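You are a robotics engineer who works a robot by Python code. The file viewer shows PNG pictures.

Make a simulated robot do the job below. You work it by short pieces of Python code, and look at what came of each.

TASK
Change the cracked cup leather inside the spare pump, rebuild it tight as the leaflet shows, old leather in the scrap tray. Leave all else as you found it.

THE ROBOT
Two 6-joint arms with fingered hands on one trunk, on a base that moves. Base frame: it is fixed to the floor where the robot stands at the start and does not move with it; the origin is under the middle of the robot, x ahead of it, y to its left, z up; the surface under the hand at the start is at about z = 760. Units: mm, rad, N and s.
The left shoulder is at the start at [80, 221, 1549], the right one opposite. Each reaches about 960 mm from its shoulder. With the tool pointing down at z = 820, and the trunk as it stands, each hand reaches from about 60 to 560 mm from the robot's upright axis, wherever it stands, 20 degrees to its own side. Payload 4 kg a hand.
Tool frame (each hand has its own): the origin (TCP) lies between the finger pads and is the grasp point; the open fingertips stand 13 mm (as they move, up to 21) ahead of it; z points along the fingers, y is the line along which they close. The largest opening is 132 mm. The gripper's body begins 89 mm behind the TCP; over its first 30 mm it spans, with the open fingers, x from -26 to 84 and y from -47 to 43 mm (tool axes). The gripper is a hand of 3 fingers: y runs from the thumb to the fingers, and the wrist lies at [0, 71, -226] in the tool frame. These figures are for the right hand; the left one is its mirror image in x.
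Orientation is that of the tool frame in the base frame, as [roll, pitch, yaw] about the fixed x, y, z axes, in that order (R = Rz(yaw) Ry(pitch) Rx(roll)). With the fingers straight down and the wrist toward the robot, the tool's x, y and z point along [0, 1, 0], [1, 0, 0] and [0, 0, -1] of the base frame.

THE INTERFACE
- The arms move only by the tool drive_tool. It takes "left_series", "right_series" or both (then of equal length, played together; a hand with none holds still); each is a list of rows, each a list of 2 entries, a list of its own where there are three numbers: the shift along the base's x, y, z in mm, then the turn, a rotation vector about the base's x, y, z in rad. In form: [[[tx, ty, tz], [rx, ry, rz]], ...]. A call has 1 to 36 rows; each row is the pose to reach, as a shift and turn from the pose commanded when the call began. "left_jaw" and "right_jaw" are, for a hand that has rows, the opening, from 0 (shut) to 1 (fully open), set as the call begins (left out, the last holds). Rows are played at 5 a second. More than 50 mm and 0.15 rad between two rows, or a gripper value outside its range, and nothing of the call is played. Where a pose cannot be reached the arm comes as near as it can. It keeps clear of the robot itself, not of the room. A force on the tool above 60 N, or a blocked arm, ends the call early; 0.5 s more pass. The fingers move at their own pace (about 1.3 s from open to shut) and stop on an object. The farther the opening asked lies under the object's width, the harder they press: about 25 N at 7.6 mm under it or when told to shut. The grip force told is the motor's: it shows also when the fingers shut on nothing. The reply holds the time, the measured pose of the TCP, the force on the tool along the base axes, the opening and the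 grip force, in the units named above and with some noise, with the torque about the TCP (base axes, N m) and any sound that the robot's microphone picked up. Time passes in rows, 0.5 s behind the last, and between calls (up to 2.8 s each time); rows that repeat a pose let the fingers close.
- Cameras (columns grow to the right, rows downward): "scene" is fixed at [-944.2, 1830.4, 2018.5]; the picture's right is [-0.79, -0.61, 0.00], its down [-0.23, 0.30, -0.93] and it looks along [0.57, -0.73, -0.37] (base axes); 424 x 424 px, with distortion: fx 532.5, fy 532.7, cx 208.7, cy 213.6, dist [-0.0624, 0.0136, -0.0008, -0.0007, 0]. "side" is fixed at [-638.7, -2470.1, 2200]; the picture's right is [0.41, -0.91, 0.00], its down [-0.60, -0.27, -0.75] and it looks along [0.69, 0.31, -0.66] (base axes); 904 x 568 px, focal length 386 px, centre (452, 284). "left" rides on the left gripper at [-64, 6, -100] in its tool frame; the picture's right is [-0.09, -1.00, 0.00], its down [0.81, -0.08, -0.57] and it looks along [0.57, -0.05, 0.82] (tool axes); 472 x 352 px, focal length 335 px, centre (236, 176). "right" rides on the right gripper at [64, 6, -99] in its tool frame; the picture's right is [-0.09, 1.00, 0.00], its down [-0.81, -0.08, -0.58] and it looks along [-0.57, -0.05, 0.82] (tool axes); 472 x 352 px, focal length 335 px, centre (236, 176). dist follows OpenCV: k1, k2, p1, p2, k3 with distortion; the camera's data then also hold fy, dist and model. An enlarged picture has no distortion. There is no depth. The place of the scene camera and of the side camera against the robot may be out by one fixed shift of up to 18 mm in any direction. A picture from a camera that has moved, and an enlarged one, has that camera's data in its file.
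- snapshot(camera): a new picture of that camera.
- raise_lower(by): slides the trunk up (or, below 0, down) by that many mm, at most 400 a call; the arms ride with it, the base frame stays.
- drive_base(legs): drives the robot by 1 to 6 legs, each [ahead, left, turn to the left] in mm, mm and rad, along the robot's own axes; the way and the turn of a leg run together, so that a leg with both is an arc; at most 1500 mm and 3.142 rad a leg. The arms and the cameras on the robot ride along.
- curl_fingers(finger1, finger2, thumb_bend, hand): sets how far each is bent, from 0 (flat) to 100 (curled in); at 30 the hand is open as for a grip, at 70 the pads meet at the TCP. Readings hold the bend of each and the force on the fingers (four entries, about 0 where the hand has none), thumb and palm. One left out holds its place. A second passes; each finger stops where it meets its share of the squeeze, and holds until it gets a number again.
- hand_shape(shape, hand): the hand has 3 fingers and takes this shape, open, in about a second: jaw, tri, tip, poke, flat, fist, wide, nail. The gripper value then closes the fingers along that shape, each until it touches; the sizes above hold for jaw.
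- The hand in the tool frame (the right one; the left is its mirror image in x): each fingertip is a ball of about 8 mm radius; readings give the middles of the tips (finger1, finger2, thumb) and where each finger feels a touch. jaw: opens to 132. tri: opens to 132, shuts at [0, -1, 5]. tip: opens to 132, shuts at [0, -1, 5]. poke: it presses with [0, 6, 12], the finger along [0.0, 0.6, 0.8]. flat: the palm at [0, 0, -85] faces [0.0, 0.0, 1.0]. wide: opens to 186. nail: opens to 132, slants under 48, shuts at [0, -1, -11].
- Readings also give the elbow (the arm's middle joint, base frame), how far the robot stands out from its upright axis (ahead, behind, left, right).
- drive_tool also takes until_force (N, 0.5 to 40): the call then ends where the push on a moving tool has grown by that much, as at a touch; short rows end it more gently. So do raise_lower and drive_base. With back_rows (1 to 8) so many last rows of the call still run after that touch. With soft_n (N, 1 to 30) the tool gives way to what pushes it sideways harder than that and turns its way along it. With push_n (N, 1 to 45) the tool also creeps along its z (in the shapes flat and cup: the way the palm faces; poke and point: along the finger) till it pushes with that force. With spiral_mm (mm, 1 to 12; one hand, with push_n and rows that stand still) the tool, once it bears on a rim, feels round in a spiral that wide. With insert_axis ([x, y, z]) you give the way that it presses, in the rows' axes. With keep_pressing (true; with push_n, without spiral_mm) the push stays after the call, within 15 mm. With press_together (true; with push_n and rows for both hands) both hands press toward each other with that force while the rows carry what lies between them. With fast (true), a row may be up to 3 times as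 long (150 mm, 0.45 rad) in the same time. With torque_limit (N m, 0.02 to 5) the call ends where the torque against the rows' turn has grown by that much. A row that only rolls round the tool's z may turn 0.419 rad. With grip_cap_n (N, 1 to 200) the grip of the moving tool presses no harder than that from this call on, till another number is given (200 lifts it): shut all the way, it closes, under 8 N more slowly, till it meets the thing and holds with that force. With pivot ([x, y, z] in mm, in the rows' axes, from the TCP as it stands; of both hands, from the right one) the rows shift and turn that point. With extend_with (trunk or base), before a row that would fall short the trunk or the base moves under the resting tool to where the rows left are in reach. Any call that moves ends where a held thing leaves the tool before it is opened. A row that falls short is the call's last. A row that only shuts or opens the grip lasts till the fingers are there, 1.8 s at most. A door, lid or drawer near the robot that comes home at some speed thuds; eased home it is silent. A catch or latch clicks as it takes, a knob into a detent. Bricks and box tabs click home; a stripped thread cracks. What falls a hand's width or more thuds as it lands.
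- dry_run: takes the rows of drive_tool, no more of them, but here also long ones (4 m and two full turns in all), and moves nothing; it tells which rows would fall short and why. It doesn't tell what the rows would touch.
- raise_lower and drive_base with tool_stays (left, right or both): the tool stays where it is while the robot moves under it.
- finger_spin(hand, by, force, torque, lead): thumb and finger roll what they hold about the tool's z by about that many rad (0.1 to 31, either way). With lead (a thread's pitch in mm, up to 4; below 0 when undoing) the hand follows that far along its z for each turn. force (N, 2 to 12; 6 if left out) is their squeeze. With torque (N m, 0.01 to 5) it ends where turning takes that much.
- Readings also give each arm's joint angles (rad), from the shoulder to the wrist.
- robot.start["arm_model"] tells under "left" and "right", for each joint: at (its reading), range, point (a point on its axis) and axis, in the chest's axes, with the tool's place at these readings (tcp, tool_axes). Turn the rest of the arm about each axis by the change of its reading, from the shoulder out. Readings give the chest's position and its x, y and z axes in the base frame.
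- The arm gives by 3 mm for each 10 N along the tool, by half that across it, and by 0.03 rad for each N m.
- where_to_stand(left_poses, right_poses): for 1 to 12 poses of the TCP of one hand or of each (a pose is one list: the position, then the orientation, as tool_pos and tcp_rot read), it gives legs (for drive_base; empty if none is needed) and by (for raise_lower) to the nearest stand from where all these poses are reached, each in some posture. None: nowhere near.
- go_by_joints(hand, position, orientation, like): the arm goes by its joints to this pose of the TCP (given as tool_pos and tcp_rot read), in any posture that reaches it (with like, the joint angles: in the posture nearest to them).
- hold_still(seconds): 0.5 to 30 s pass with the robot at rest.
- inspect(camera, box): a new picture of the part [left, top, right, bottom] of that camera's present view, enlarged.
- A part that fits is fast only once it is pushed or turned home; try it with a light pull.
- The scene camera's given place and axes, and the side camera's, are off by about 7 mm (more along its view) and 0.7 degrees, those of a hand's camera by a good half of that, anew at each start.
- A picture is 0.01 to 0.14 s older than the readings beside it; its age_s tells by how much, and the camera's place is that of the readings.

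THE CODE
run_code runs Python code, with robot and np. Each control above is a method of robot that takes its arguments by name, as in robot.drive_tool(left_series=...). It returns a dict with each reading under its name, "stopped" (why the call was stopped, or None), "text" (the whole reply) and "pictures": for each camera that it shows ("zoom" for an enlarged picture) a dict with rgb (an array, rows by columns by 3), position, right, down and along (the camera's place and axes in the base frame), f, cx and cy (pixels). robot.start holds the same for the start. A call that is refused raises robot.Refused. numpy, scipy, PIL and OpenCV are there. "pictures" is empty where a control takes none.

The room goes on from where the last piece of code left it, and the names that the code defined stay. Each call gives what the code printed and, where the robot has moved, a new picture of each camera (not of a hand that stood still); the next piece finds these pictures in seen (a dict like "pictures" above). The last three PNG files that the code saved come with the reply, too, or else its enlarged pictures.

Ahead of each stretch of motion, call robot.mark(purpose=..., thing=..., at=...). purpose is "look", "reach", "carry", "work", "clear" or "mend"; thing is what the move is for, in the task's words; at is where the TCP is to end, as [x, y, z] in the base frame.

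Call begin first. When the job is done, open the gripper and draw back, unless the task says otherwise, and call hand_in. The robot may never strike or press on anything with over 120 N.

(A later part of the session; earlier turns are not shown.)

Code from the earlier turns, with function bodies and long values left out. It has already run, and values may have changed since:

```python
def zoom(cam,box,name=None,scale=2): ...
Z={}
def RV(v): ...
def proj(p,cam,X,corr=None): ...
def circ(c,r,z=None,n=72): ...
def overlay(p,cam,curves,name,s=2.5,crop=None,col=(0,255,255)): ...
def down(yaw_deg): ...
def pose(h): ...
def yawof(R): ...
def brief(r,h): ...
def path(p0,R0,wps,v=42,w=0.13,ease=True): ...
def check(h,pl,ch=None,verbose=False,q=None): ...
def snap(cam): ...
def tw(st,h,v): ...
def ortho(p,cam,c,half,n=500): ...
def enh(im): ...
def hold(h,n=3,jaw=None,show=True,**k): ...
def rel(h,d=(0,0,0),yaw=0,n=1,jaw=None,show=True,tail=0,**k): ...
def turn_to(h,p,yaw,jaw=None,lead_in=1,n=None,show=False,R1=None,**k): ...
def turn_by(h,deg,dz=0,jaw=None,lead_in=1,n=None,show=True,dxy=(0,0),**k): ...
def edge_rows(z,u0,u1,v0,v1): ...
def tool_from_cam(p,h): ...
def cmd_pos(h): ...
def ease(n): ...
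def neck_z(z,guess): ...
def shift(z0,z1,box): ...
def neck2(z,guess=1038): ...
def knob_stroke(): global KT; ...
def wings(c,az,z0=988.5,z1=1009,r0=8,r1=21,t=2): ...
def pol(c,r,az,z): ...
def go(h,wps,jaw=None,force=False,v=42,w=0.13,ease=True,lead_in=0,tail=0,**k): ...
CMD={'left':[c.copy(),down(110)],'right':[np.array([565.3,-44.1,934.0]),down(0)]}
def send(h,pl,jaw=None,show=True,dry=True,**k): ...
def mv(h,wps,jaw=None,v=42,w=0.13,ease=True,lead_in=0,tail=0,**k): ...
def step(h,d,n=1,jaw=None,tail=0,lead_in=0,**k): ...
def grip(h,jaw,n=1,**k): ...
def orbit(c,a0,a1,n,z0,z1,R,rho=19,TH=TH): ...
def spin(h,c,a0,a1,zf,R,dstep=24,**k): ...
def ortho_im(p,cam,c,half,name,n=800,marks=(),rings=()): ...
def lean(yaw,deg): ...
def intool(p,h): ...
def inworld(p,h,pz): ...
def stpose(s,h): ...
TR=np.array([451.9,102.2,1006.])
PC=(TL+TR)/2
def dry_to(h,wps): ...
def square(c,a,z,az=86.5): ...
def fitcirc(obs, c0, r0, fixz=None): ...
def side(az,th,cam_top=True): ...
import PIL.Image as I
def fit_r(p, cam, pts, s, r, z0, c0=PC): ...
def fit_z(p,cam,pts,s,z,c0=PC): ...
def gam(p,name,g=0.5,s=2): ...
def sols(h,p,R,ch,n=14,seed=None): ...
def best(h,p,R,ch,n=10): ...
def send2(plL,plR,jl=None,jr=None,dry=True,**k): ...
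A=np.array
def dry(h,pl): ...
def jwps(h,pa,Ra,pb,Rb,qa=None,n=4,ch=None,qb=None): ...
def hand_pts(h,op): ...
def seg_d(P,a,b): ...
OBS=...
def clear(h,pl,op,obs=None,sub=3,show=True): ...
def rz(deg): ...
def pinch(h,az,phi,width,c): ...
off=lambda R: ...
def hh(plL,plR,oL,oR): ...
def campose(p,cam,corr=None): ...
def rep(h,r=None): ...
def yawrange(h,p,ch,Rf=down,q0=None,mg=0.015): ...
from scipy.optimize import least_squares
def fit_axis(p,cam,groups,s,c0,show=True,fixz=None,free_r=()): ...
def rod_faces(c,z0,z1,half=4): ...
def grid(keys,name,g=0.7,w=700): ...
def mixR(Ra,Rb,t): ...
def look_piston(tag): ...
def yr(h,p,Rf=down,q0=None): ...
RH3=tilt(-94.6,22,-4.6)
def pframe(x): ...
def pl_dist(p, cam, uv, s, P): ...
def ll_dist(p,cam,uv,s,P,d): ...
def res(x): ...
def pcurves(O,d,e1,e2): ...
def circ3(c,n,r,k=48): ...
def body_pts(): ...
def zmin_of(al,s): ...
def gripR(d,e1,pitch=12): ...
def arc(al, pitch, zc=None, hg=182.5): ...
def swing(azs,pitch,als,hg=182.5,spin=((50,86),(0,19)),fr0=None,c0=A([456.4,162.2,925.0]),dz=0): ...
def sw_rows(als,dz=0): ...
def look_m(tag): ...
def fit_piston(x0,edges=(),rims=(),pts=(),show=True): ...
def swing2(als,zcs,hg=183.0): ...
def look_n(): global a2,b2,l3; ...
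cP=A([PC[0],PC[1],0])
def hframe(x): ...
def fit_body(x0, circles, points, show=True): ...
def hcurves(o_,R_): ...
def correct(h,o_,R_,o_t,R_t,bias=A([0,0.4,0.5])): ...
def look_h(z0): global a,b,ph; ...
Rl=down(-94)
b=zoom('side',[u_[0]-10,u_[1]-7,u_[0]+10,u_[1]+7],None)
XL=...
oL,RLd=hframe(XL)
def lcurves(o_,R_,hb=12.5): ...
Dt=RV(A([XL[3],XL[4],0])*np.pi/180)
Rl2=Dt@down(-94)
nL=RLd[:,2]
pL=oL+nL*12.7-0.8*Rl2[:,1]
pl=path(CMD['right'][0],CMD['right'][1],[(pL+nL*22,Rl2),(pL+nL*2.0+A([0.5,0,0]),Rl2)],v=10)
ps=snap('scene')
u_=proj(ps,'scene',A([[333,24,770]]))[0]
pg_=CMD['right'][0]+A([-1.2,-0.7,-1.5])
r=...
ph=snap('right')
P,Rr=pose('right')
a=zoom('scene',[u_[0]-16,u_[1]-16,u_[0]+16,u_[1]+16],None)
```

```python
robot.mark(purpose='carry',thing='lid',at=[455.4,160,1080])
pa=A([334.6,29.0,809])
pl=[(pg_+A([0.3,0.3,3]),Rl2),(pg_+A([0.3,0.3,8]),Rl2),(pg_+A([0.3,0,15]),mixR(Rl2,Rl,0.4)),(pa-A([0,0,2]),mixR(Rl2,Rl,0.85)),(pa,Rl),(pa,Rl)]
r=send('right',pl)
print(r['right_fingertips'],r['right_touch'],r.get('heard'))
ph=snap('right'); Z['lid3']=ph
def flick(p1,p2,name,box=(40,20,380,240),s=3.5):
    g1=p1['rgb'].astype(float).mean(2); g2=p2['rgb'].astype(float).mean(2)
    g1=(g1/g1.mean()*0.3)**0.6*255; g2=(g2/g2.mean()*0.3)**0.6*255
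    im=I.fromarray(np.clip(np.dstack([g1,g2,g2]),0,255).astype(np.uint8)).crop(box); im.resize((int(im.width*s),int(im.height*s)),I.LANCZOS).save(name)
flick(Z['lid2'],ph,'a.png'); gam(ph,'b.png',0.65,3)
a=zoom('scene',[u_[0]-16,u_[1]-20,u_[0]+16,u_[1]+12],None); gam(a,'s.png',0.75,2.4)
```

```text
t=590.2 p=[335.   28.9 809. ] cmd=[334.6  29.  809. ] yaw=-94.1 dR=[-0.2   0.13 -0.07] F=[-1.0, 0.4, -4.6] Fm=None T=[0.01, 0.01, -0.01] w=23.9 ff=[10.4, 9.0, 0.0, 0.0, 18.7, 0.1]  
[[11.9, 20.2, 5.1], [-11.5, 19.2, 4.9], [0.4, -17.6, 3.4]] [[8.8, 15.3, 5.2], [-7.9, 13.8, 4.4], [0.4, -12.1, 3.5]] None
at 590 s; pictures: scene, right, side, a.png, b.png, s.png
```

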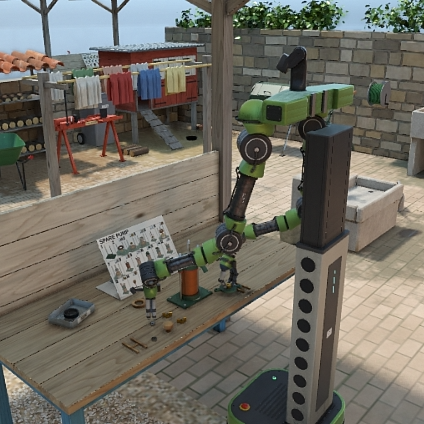

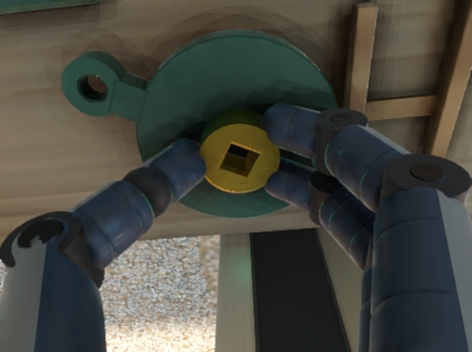

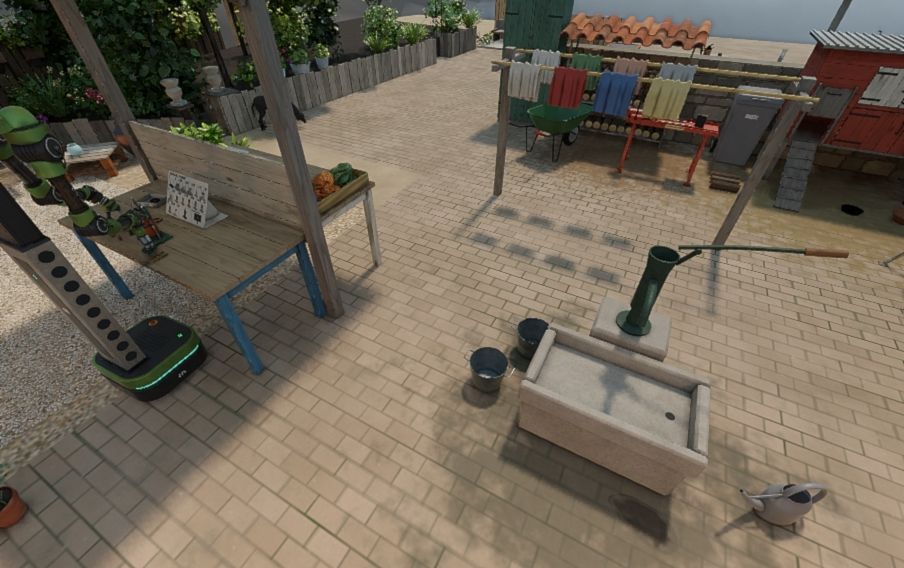

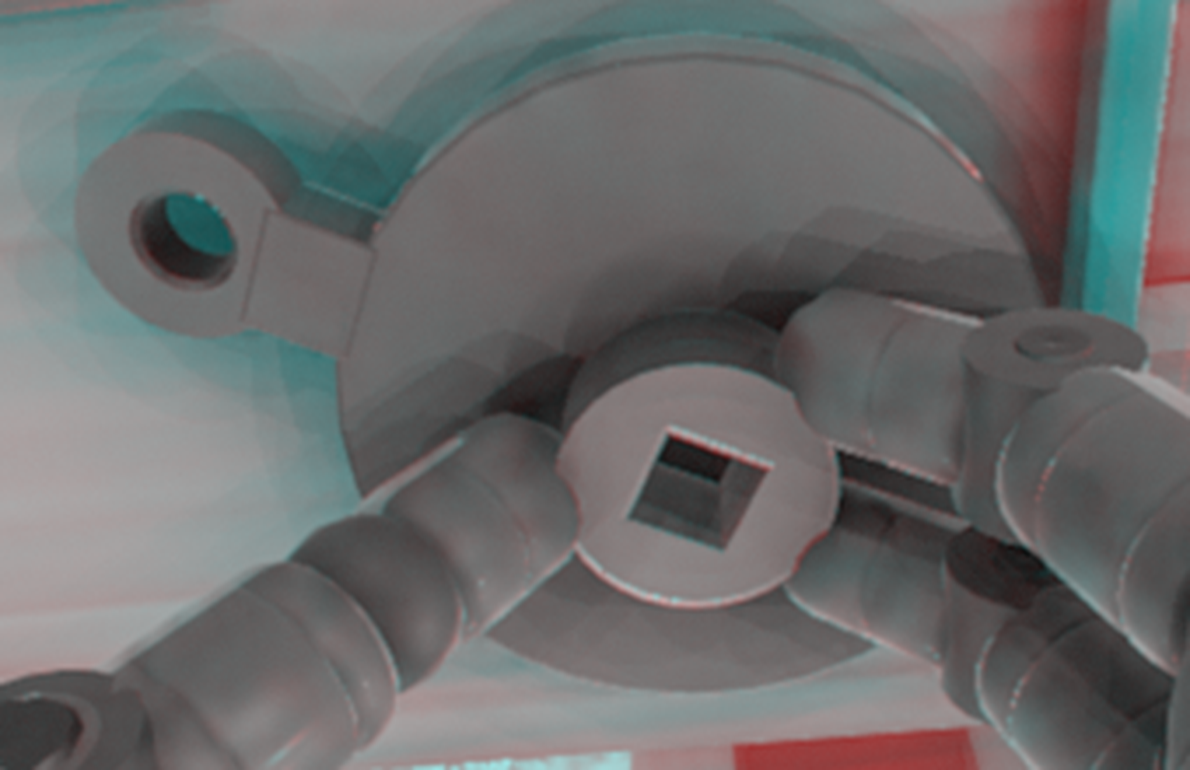

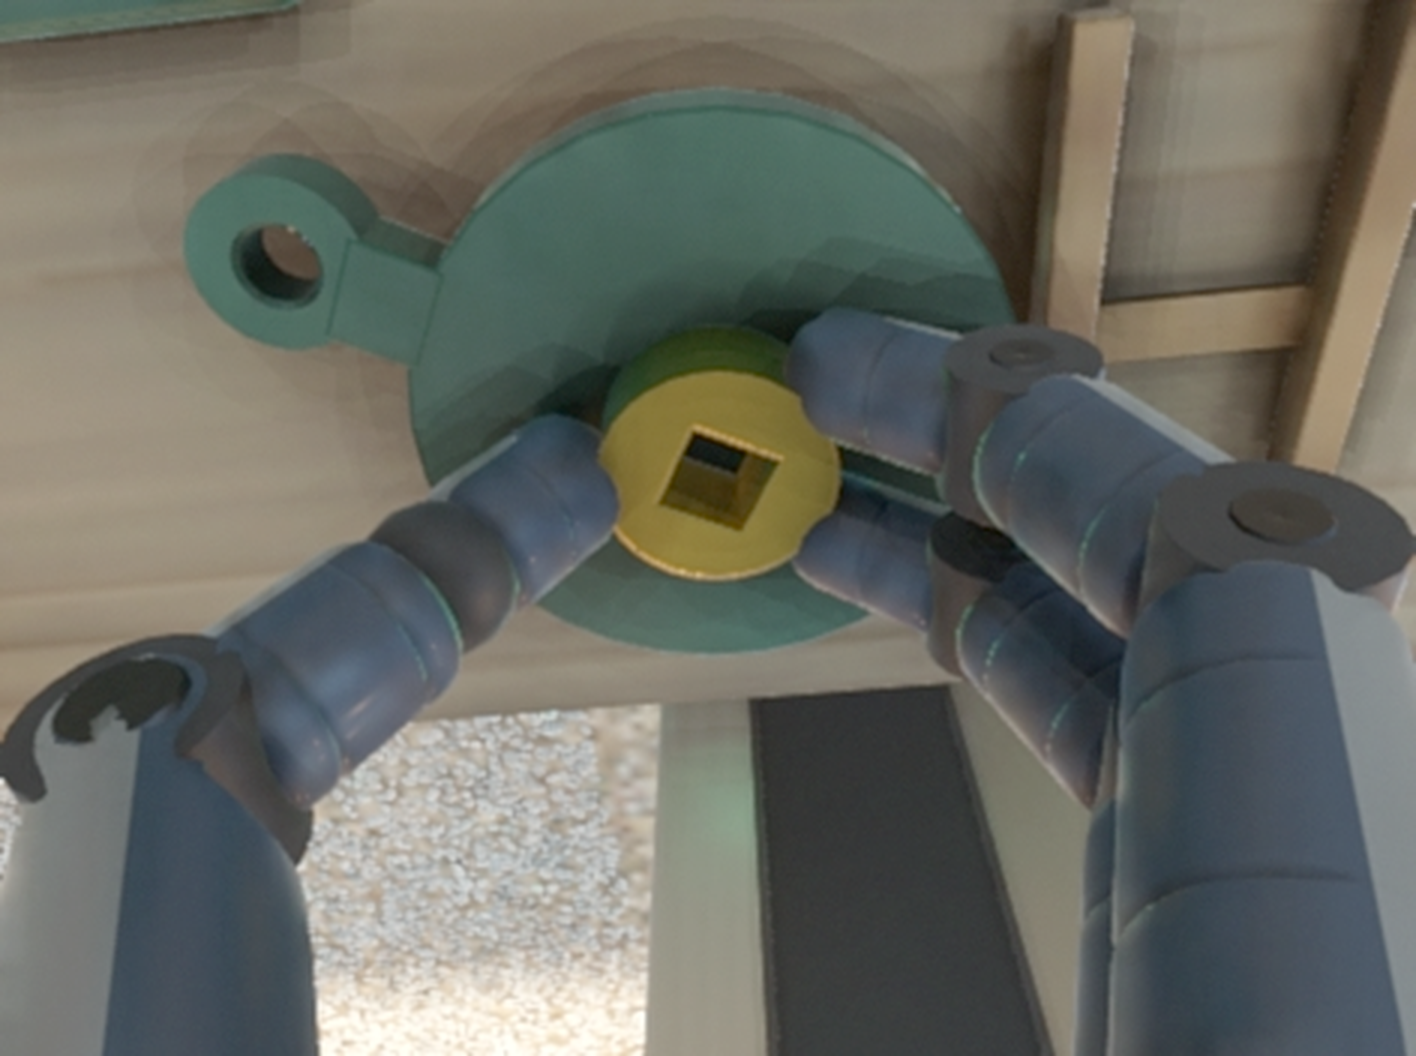

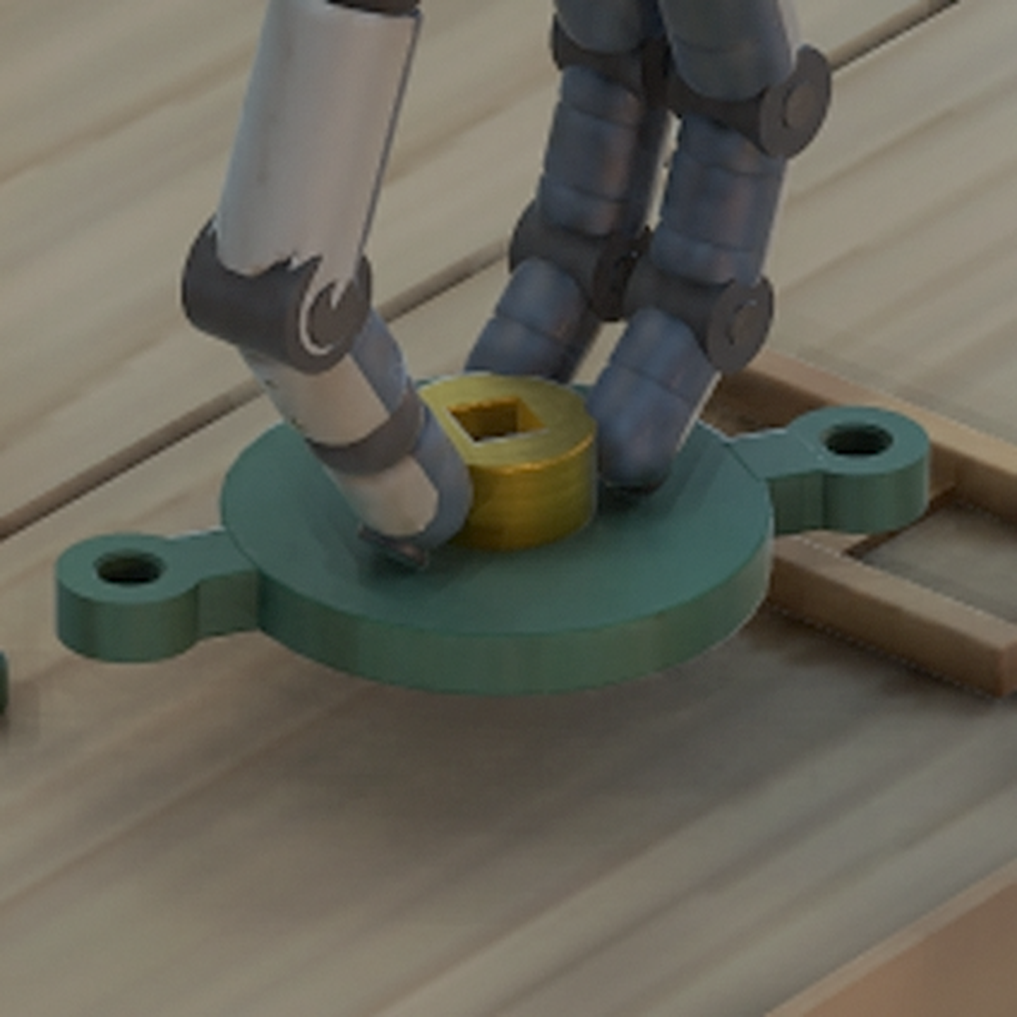

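```python
XL2=fit_body([334,27,793.5,0,0,58],
 [(ph,'right',3,[(408,370),(440,262),(520,170),(620,118),(715,106),(820,122),(920,182),(985,255),(1012,315),(540,603),(620,640),(715,653),(800,642),(868,615),(430,485)],(0,0,0),40.6,1),
  (ph,'right',3,[(600,445),(650,387),(720,370),(790,390),(840,470),(770,568),(715,581),(650,562)],(0,0,12.7),15,1),
  (a,'scene',2.4,[(220,495),(260,570),(380,622),(510,633),(650,612),(750,560),(770,500),(735,440),(275,425)],(0,0,0),40.6,0.5)],
 [(ph,'right',3,(278,262),(58,0,0),2),(a,'scene',2.4,(131,568),(58,0,0),0.7),(a,'scene',2.4,(857,438),(-58,0,0),0.7)]+[(ph,'right',3,uv,(i*5.5,j*5.5,12.7),0.7) for uv,(i,j) in [((691,426),(1,-1)),((786,460),(-1,-1)),((741,535),(-1,1)),((655,504),(1,1))]])
oL2,RL2=hframe(XL2); P,Rr=pose('right'); LID_T=(Rr.T@(oL2-P),Rr.T@RL2); print(np.round(LID_T[0],2),np.round(LID_T[1],3))
overlay(ph,'right',lcurves(oL2,RL2,12.7),'a.png',s=2.5)
Rt=rz(86.5)@LID_T[1].T; tL_=A([PC[0]+0.5,PC[1]+0.2,1065.5])-Rt@LID_T[0]; print(tL_,yawof(Rt),Rt[:,2])
p0,R0=CMD['right']
wl=[(A([345,22,880]),mixR(R0,Rt,0.12)),(A([385,15,1010]),mixR(R0,Rt,0.5)),(A([425,70,1086]),mixR(R0,Rt,0.85)),(A([450,140,1089]),Rt),(tL_+A([0,0,1]),Rt)]
plc=path(p0,R0,wl,v=20); print(len(plc),dry('right',plc)); check('right',plc)
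for p_,R_ in plc:
    o_=p_+R_@LID_T[0]; Rw=R_@LID_T[1]; eL=o_+58*Rw[:,0]
    print(np.round(p_),'bottom',round(o_[2]-9),'disc-TR',round(np.linalg.norm(o_[:2]-A(TR[:2]))-45),'ear-TR',round(np.linalg.norm(eL[:2]-A(TR[:2]))-15),'ear-rod',round(np.linalg.norm(eL[:2]-A(PC[:2]))-18),'ear y',round(eL[1]+11))
```

```text
pose [332.89  27.56 794.13   0.23   0.2   56.91] rms 0.33
[-1.98  1.43 14.88] [[ 0.48 -0.87  0.  ]
 [-0.87 -0.48  0.01]
 [-0.01 -0.01 -1.  ]]
[ 457.    162.43 1080.38] -64.47873552199096 [ 0.   -0.01 -1.  ]
23 ok
rows 23 worst margin 0.186 end q [-0.66  0.41  1.52  0.68 -1.71  1.96]
[335.  28. 814.] bottom 790 disc-TR 96 ear-TR 76 ear-rod 106 ear y 87
[337.  27. 829.] bottom 805 disc-TR 95 ear-TR 76 ear-rod 106 ear y 86
[339.  25. 848.] bottom 824 disc-TR 94 ear-TR 74 ear-rod 106 ear y 84
[343.  23. 867.] bottom 844 disc-TR 92 ear-TR 73 ear-rod 105 ear y 83
[346.  22. 887.] bottom 863 disc-TR 90 ear-TR 70 ear-rod 104 ear y 82
[351.  20. 906.] bottom 882 disc-TR 88 ear-TR 68 ear-rod 102 ear y 81
[356.  19. 925.] bottom 901 disc-TR 85 ear-TR 65 ear-rod 100 ear y 80
[361.  18. 944.] bottom 920 disc-TR 81 ear-TR 61 ear-rod 98 ear y 80
[367.  16. 963.] bottom 939 disc-TR 78 ear-TR 57 ear-rod 96 ear y 79
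[374.  16. 981.] bottom 957 disc-TR 74 ear-TR 53 ear-rod 93 ear y 79
[ 381.   15. 1000.] bottom 976 disc-TR 70 ear-TR 48 ear-rod 90 ear y 79
[ 388.   16. 1018.] bottom 994 disc-TR 65 ear-TR 43 ear-rod 86 ear y 80
[ 395.   21. 1036.] bottom 1012 disc-TR 56 ear-TR 36 ear-rod 79 ear y 86
[ 402.   30. 1052.] bottom 1028 disc-TR 45 ear-TR 27 ear-rod 68 ear y 95
[ 409.   41. 1067.] bottom 1043 disc-TR 32 ear-TR 18 ear-rod 56 ear y 107
[ 417.   54. 1079.] bottom 1055 disc-TR 17 ear-TR 12 ear-rod 41 ear y 120
[ 425.   71. 1086.] bottom 1062 disc-TR -1 ear-TR 16 ear-rod 23 ear y 137
[ 433.   89. 1087.] bottom 1064 disc-TR -19 ear-TR 29 ear-rod 5 ear y 155
[ 439.  107. 1088.] bottom 1064 disc-TR -31 ear-TR 46 ear-rod -6 ear y 174
[ 446.  126. 1089.] bottom 1065 disc-TR -22 ear-TR 65 ear-rod 5 ear y 193
[ 452.  145. 1088.] bottom 1065 disc-TR -5 ear-TR 83 ear-rod 23 ear y 212
[ 456.  158. 1083.] bottom 1059 disc-TR 9 ear-TR 97 ear-rod 36 ear y 225
[ 457.  162. 1081.] bottom 1058 disc-TR 13 ear-TR 101 ear-rod 40 ear y 229
at 590 s; pictures: scene, side, a.png
```

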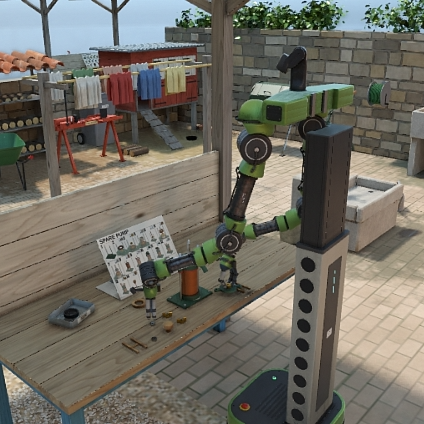

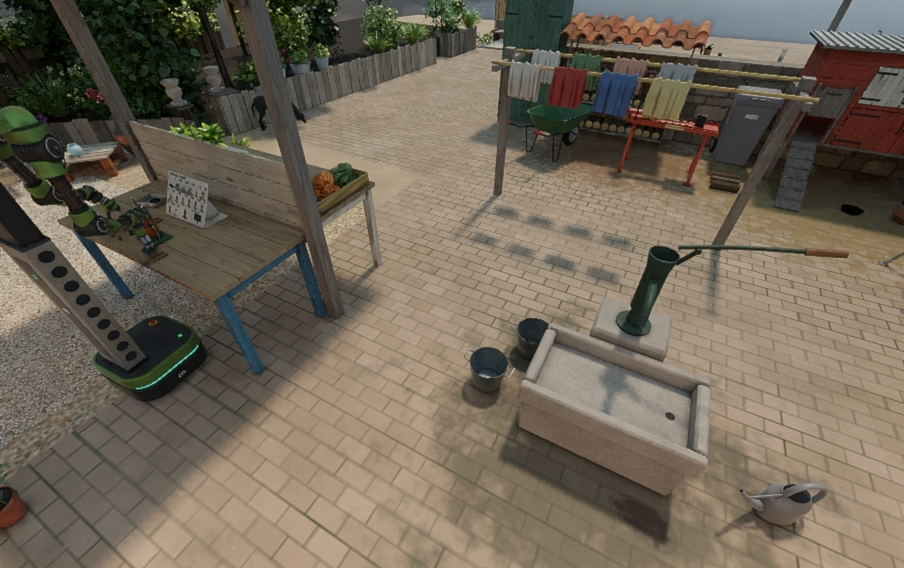

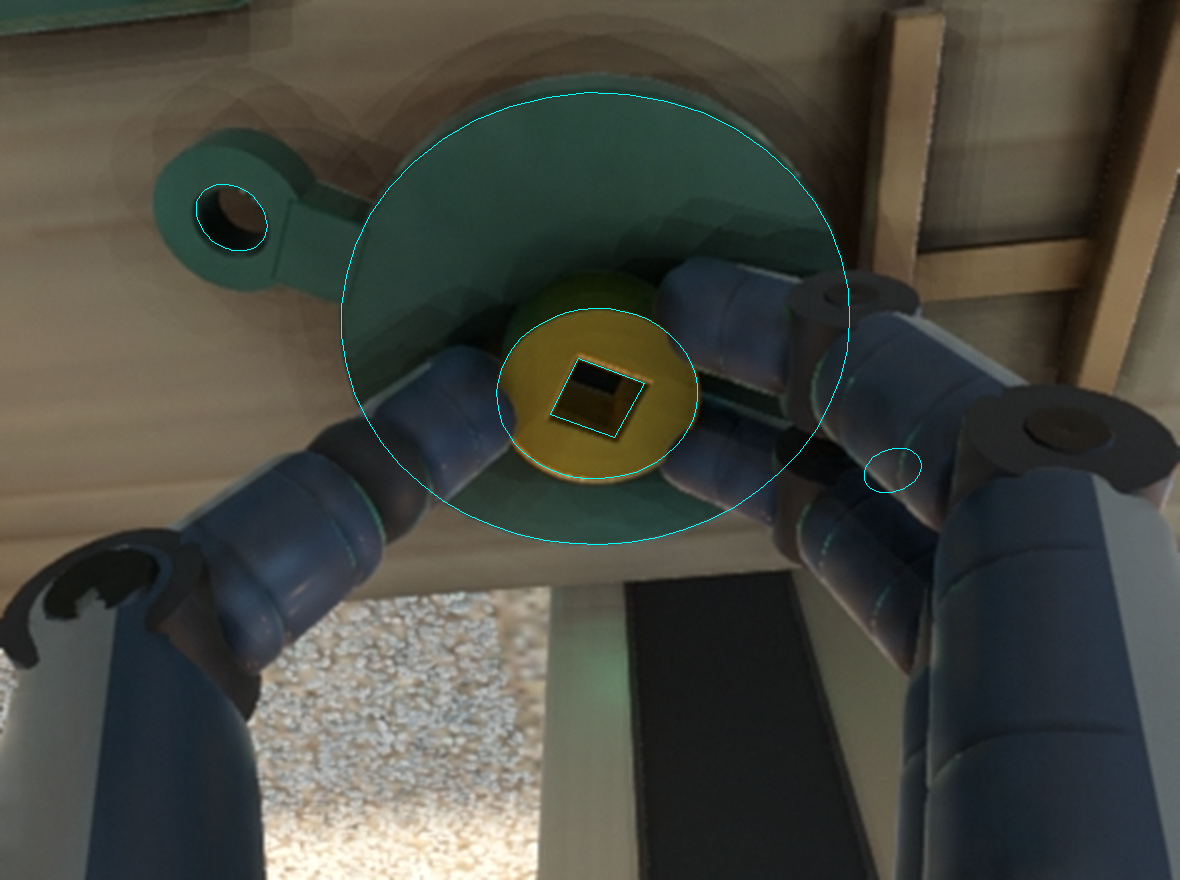

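```python
robot.mark(purpose='carry',thing='lid',at=[float(x) for x in tL_])
r=send('right',plc+[plc[-1]])
print(r['right_fingertips'],r['right_touch'],r.get('heard'))
def look_lid(boxs=[178,228,202,252],boxd=[130,198,148,210]):
    global ph,a,b,oW,RW
    ph=snap('right'); a=zoom('scene',boxs,None); b=zoom('side',boxd,None)
    P,Rr=pose('right'); oW=P+Rr@LID_T[0]; RW=Rr@LID_T[1]; print('lid',np.round(oW,1),'ears',np.degrees(np.arctan2(RW[1,0],RW[0,0])).round(1),np.round(RW[:,2],3))
    cu=lcurves(oW,RW,12.7)+[circ(cP,3,1050.3)]
    flick(Z['lid3'],ph,'a.png'); overlay(a,'scene',cu,'s.png',s=2.5); overlay(b,'side',cu,'b.png',s=1.3)
look_lid()
```

```text
t=595.4 p=[ 457.   163.  1082.1] cmd=[ 457.    162.43 1081.38] yaw=-64.7 dR=[ 0.18  0.   -0.25] F=[-0.7, -0.4, -3.9] Fm=None T=[0.01, 0.01, -0.02] w=23.7 ff=[11.5, 9.5, 0.0, 0.1, 18.5, 0.1]  
[[11.9, 20.2, 5.1], [-11.6, 17.7, 4.0], [0.4, -17.6, 3.4]] [[9.4, 15.3, 5.0], [-8.0, 14.6, 4.8], [0.7, -12.0, 2.5]] None
lid [ 455.9  160.8 1067.2] ears 86.2 [ 0. -0.  1.]
at 595 s; pictures: scene, right, side, a.png, s.png, b.png
```

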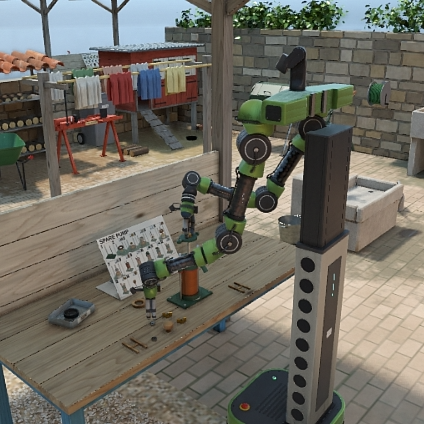

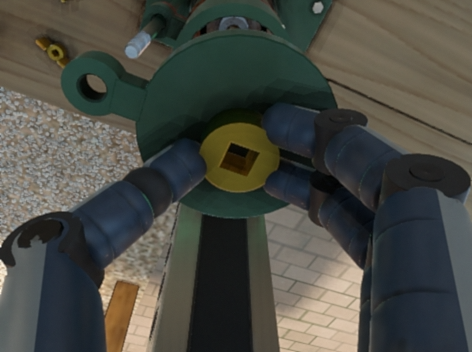

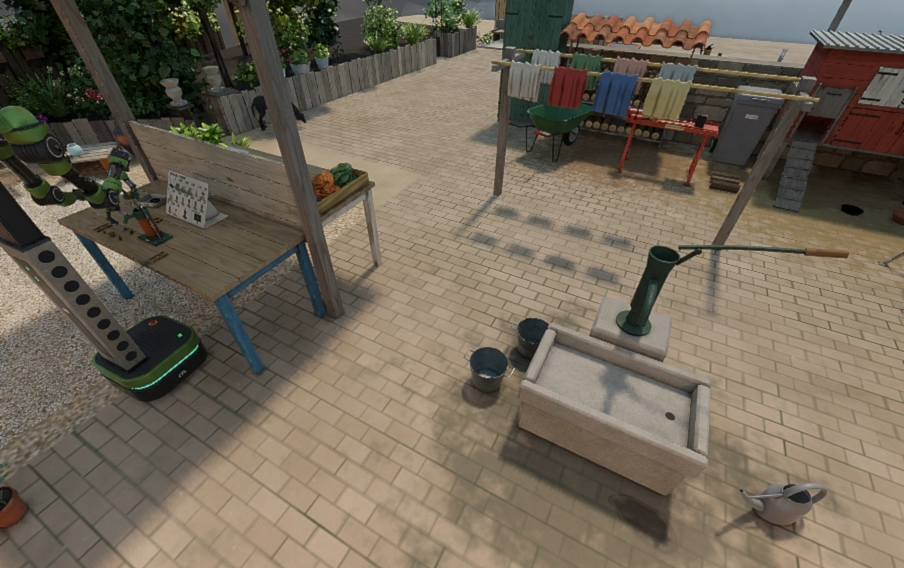

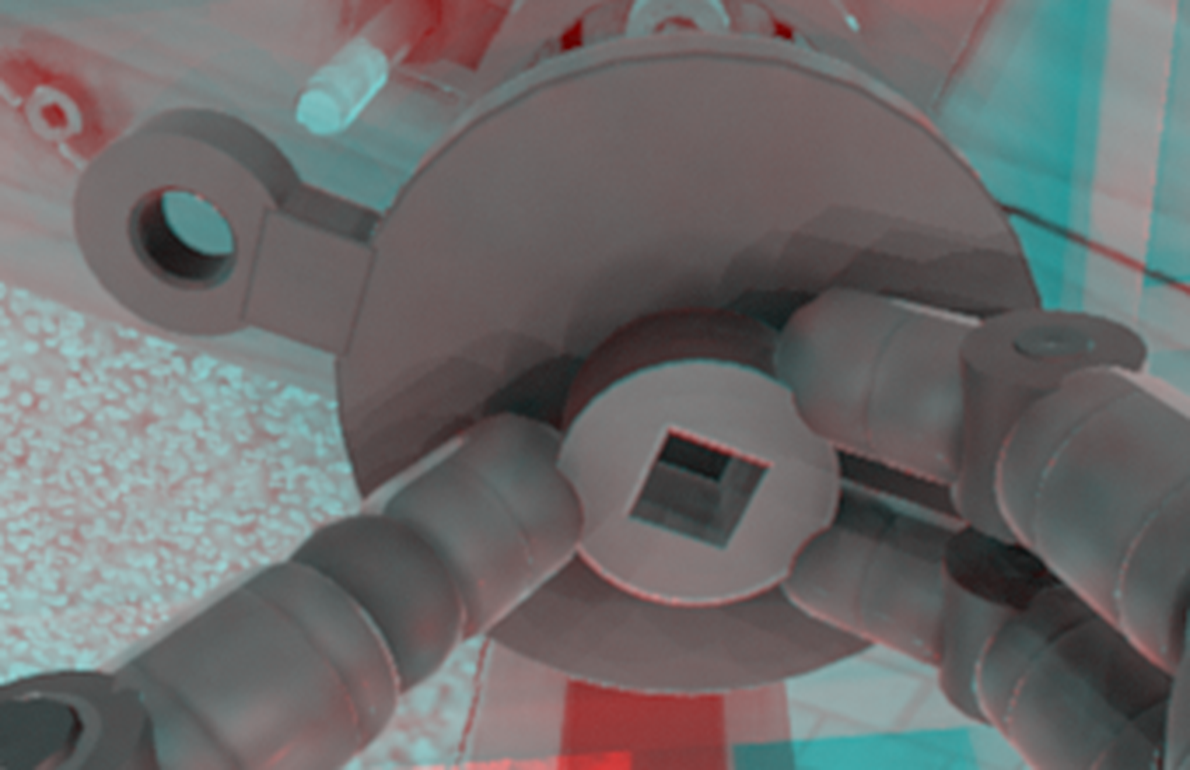

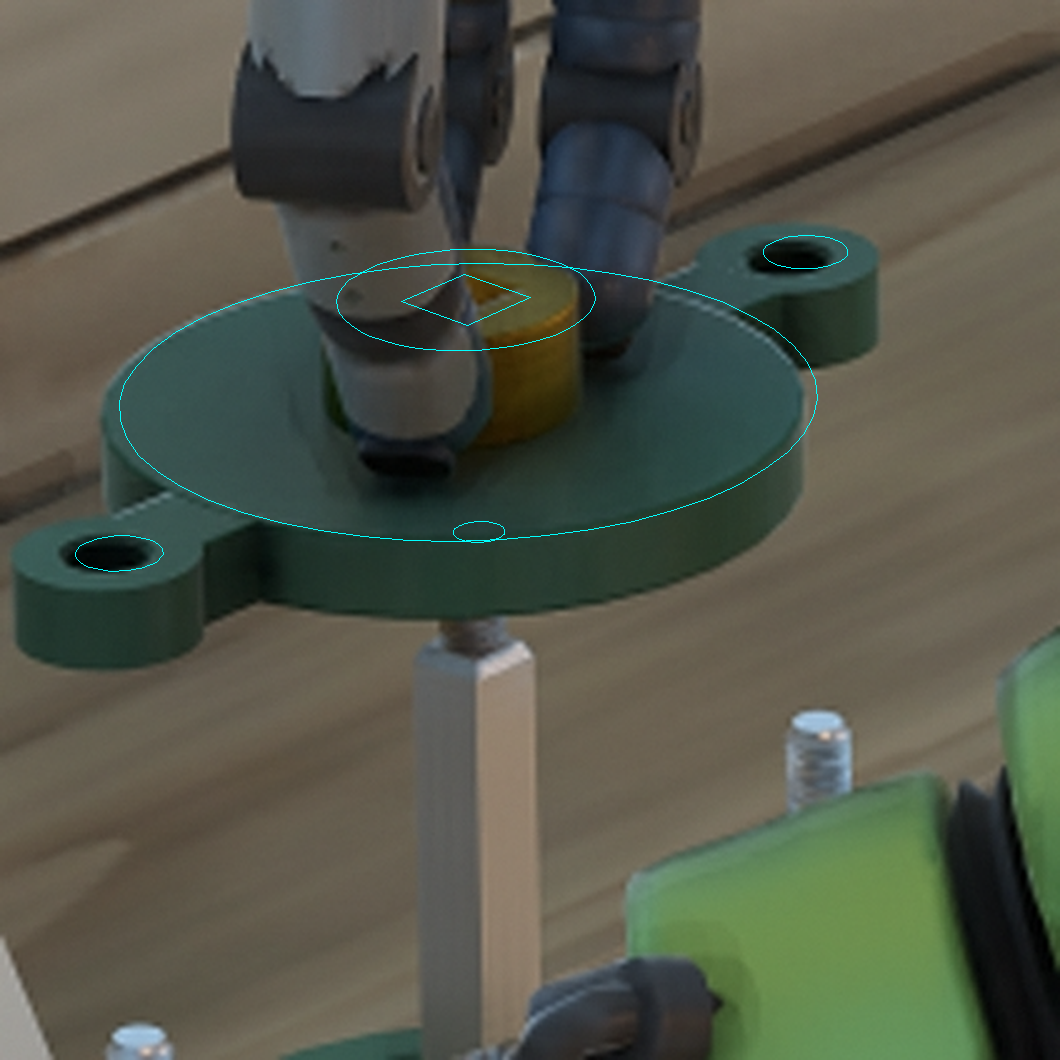

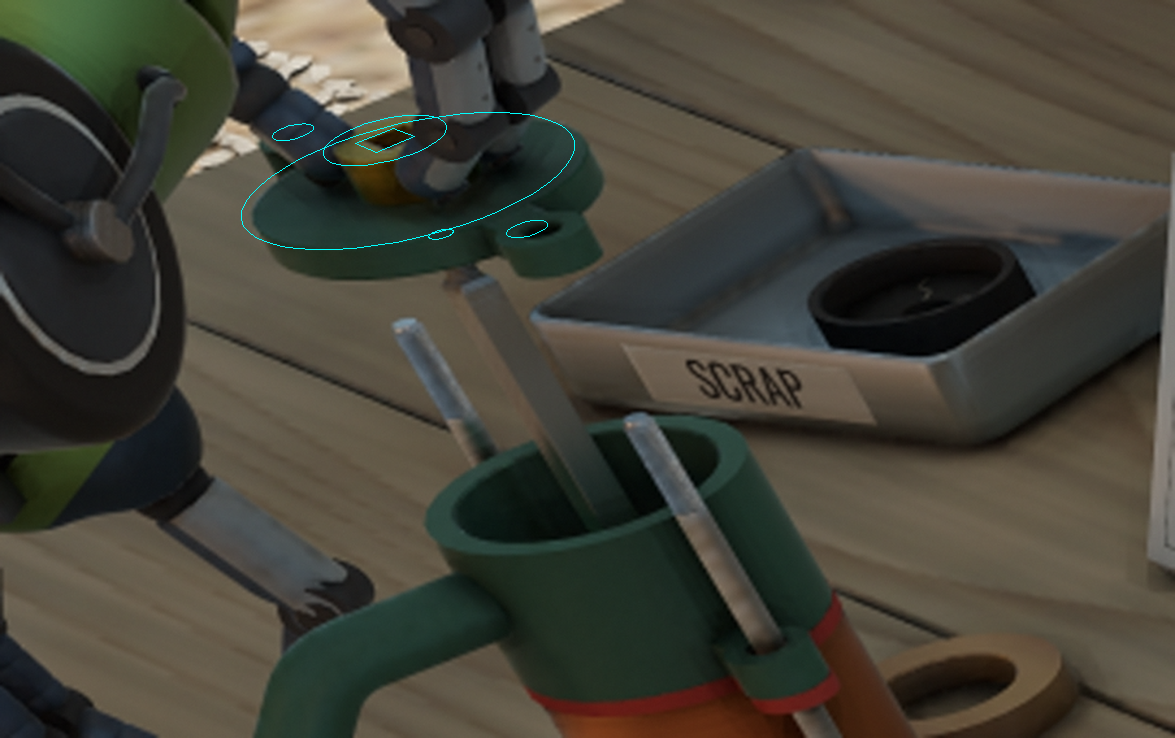

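```python
XL3=fit_body([458,160,1067,0,0,86],
 [(a,'scene',2.5,[(100,415),(150,340),(280,292),(670,290),(760,335),(803,400),(770,455),(680,502),(560,528),(440,538),(300,528)],(0,0,0),40.8,1),
  (a,'scene',2.5,[(280,604),(440,620),(560,610),(680,582),(770,535)],(0,0,-9.5),40.8,0.7),
  (b,'side',1.3,[(252,215),(275,243),(330,250),(420,238),(500,207),(565,170),(582,145),(555,118)],(0,0,0),40.8,0.8)],
 [(a,'scene',2.5,(110,552),(58,0,0),1.5),(a,'scene',2.5,(796,257),(-58,0,0),1.5),(b,'side',1.3,(537,229),(-58,0,0),1.5)])
def rod_xy(obs,z=1040):
    def res(x): return A([ll_dist(p,cam,uv,s,A([x[0],x[1],z]),A([0,0,1.0])) for p,cam,s,uv in obs])
    return least_squares(res,A(PC[:2],float)).x
rxy=rod_xy([(a,'scene',2.5,(476.5,670)),(a,'scene',2.5,(474,630)),(b,'side',1.3,(472,290)),(b,'side',1.3,(461,272))]); print('rod',rxy)
print('studs: TR',rod_xy([(a,'scene',2.5,(818,722)),(b,'side',1.3,(638,417))]),'TL',rod_xy([(a,'scene',2.5,(139,1035)),(b,'side',1.3,(404,323))]))
p=rod_faces(rxy,1005,1028)
```

```text
pose [ 457.74  160.94 1066.68    0.57    0.19   86.4 ] rms 0.42
rod [455.3  161.33]
studs: TR [451.7 102.6] TL [458.55 219.15]
[(np.float64(-7.5), np.float64(3.5)), (np.float64(-3.0), np.float64(0.8)), (np.float64(-1.75), np.float64(1.0)), (np.float64(0.0), np.float64(23.9)), (np.float64(1.5), np.float64(0.8)), (np.float64(3.25), np.float64(0.8)), (np.float64(4.25), np.float64(1.1)), (np.float64(5.25), np.float64(1.0)), (np.float64(6.75), np.float64(19.8)), (np.float64(7.75), np.float64(3.2))] view az 130.0
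at 595 s; pictures: 1443_zoom.png
```

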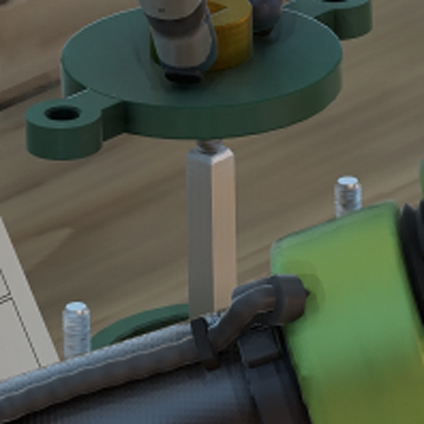

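```python
p0,R0=CMD['right']; R1=rz(0.5)@R0; p1=p0+A([-2.5,0.3,0])
robot.mark(purpose='carry',thing='lid',at=[float(p1[0]),float(p1[1]),993])
zs=[1080,1077,1073,1068,1063,1058,1052,1045,1038,1032,1027,1020,1012,1004,998,994,991,989]
pl=[(A([p1[0]+(0.6 if i==0 else 0),p1[1],z]),R1) for i,z in enumerate(zs)]
clear('right',pl,24,{k:OBS[k] for k in ('TL','TR','rod')})
r=send('right',pl,until_force=4)
print(r['right_fingertips'],r['right_touch'],r.get('heard'))
look_lid([174,232,206,264],[130,202,154,218])
```

```text
{'TL': (14.8, 17), 'TR': (8.1, 17), 'rod': (5.7, 6)} zmin 972.9
t=600.3 p=[454.4 163.4 994.1] cmd=[454.5  162.71 993.46] yaw=-64.2 dR=[0. 0. 0.] F=[-1.1, -0.8, -3.3] Fm=None T=[0.01, 0.0, -0.07] w=23.8 ff=[12.4, 10.6, 0.0, 0.1, 19.4, 0.2] STOP stopped in row 18 (right hand): the force on the tool changed by as mu 
[[11.9, 19.5, 5.0], [-11.6, 17.7, 4.0], [0.4, -17.6, 3.4]] [[9.6, 15.0, 4.8], [-8.4, 13.7, 4.3], [-0.3, -11.4, 3.2]] None
lid [453.3 161.1 979.2] ears 86.8 [0. 0. 1.]
at 600 s; pictures: scene, right, side, a.png, s.png, b.png
```

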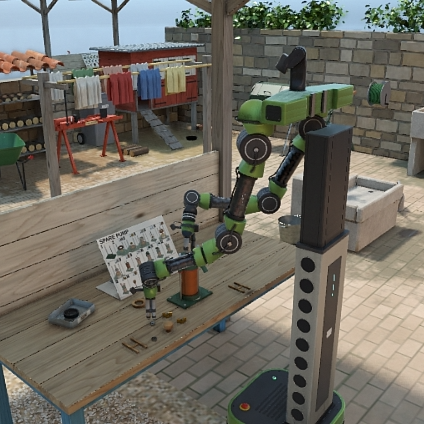

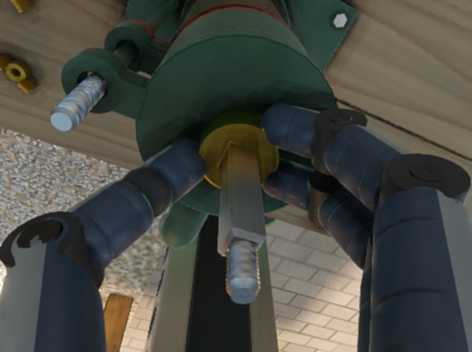

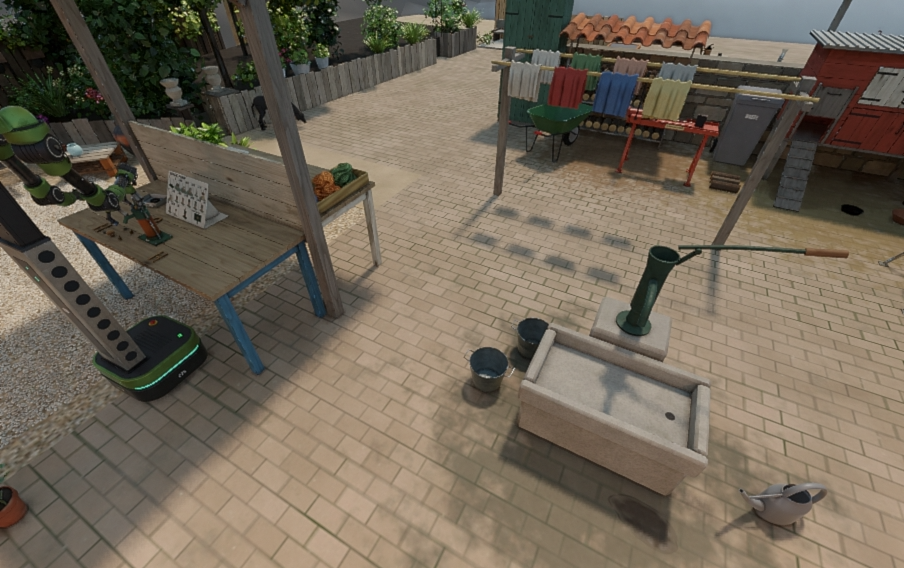

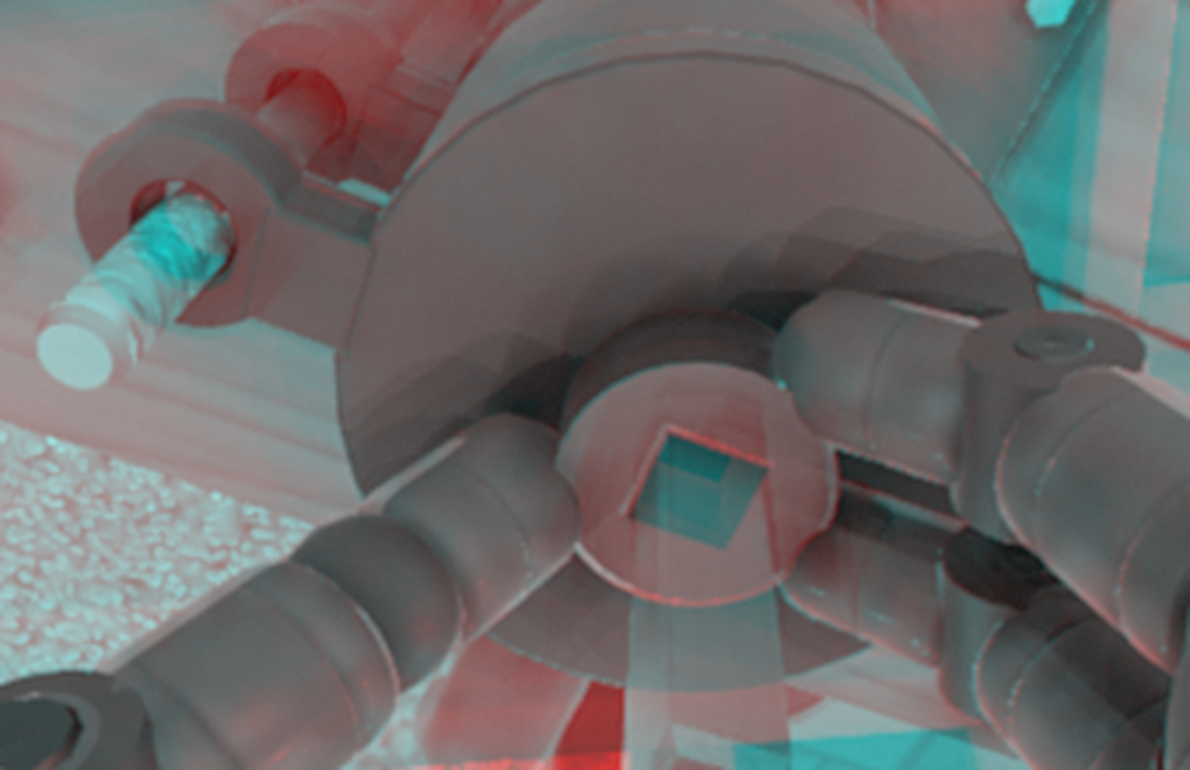

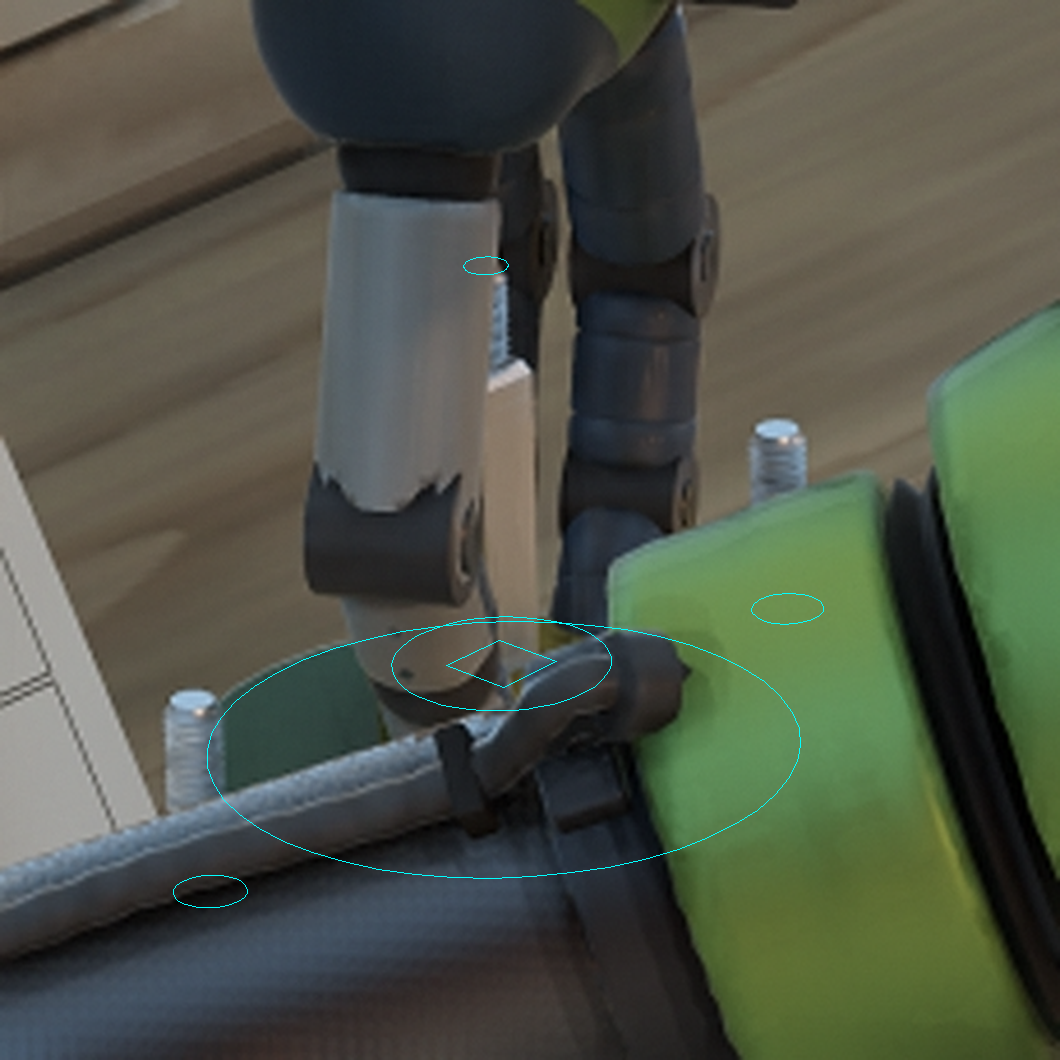

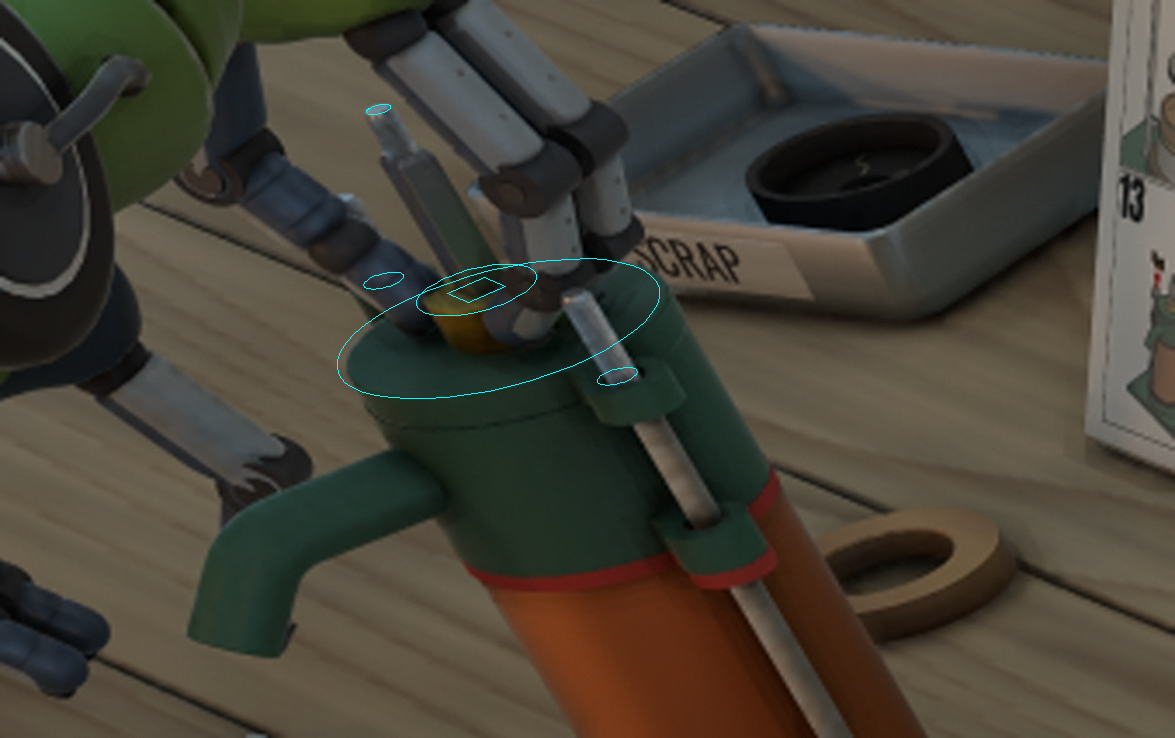

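```python
p0,R0=CMD['right']
robot.mark(purpose='work',thing='lid',at=[float(p0[0]),float(p0[1]),991])
pd_=p0+A([-0.5,-0.4,-3.0])
wR=[(p0+A([0,0,40]),R0),(p0+A([0,-2,82]),R0),(A([452,80,1085]),mixR(R0,RH3,0.15)),(A([450,-100,1010]),mixR(R0,RH3,0.55)),(A([450,-290,870]),RH3)]
plR=path(p0,R0,wR,v=40); print(dry('right',plR)); clear('right',[(p0,R0)]+plR,34,{k:OBS[k] for k in ('TL','TR','rod')})
r=send('right',[(pd_,R0)]*2); print(r.get('heard'))
robot.mark(purpose='clear',thing='lid',at=[450,-290,870])
r=send('right',[(p0+A([-0.5,-0.4,0.5]),R0)]*2,jaw=34)
assert r['right_grip_width']>30 and max(r['right_finger forces'])<2.5
r=send('right',path(CMD['right'][0],R0,wR,v=40)); print(r.get('heard'))
b=zoom('side',[130,202,154,218],None); gam(b,'b.png',0.7,1.4)
l=snap('left'); Z['w0']=l; gam(l,'l.png',0.7,3)
```

```text
ok
{'TL': (13.9, 0), 'TR': (6.4, 0), 'rod': (10.1, 2)} zmin 850.2
t=600.8 p=[454.2 163.4 993.7] cmd=[454.   162.31 990.46] yaw=-64.2 dR=[ 0.18 -0.23  0.  ] F=[-0.4, -0.3, 3.6] Fm=None T=[-0.06, -0.06, -0.03] w=23.8 ff=[13.4, 10.5, 0.1, 0.1, 20.3, 0.1]  
None
t=601.7 p=[453.5 162.5 995. ] cmd=[454.   162.31 993.96] yaw=-64.2 dR=[ 0.18  0.02 -0.  ] F=[0.8, 0.2, 0.0] Fm=None T=[-0.02, -0.02, 0.01] w=31.6 ff=[0.2, 0.1, 0.1, 0.1, 0.3, 0.0]  
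t=605.7 p=[ 450.3 -288.6  871.4] cmd=[ 450. -290.  870.] yaw=-94.4 dR=[ 0.17 -0.3   0.15] F=[-0.1, -0.1, -0.4] Fm=None T=[-0.02, 0.01, 0.01] w=35.5 ff=[0.0, 0.0, 0.0, 0.0, 0.1, 0.1]  
None
at 606 s; pictures: scene, right, side, b.png, l.png
```

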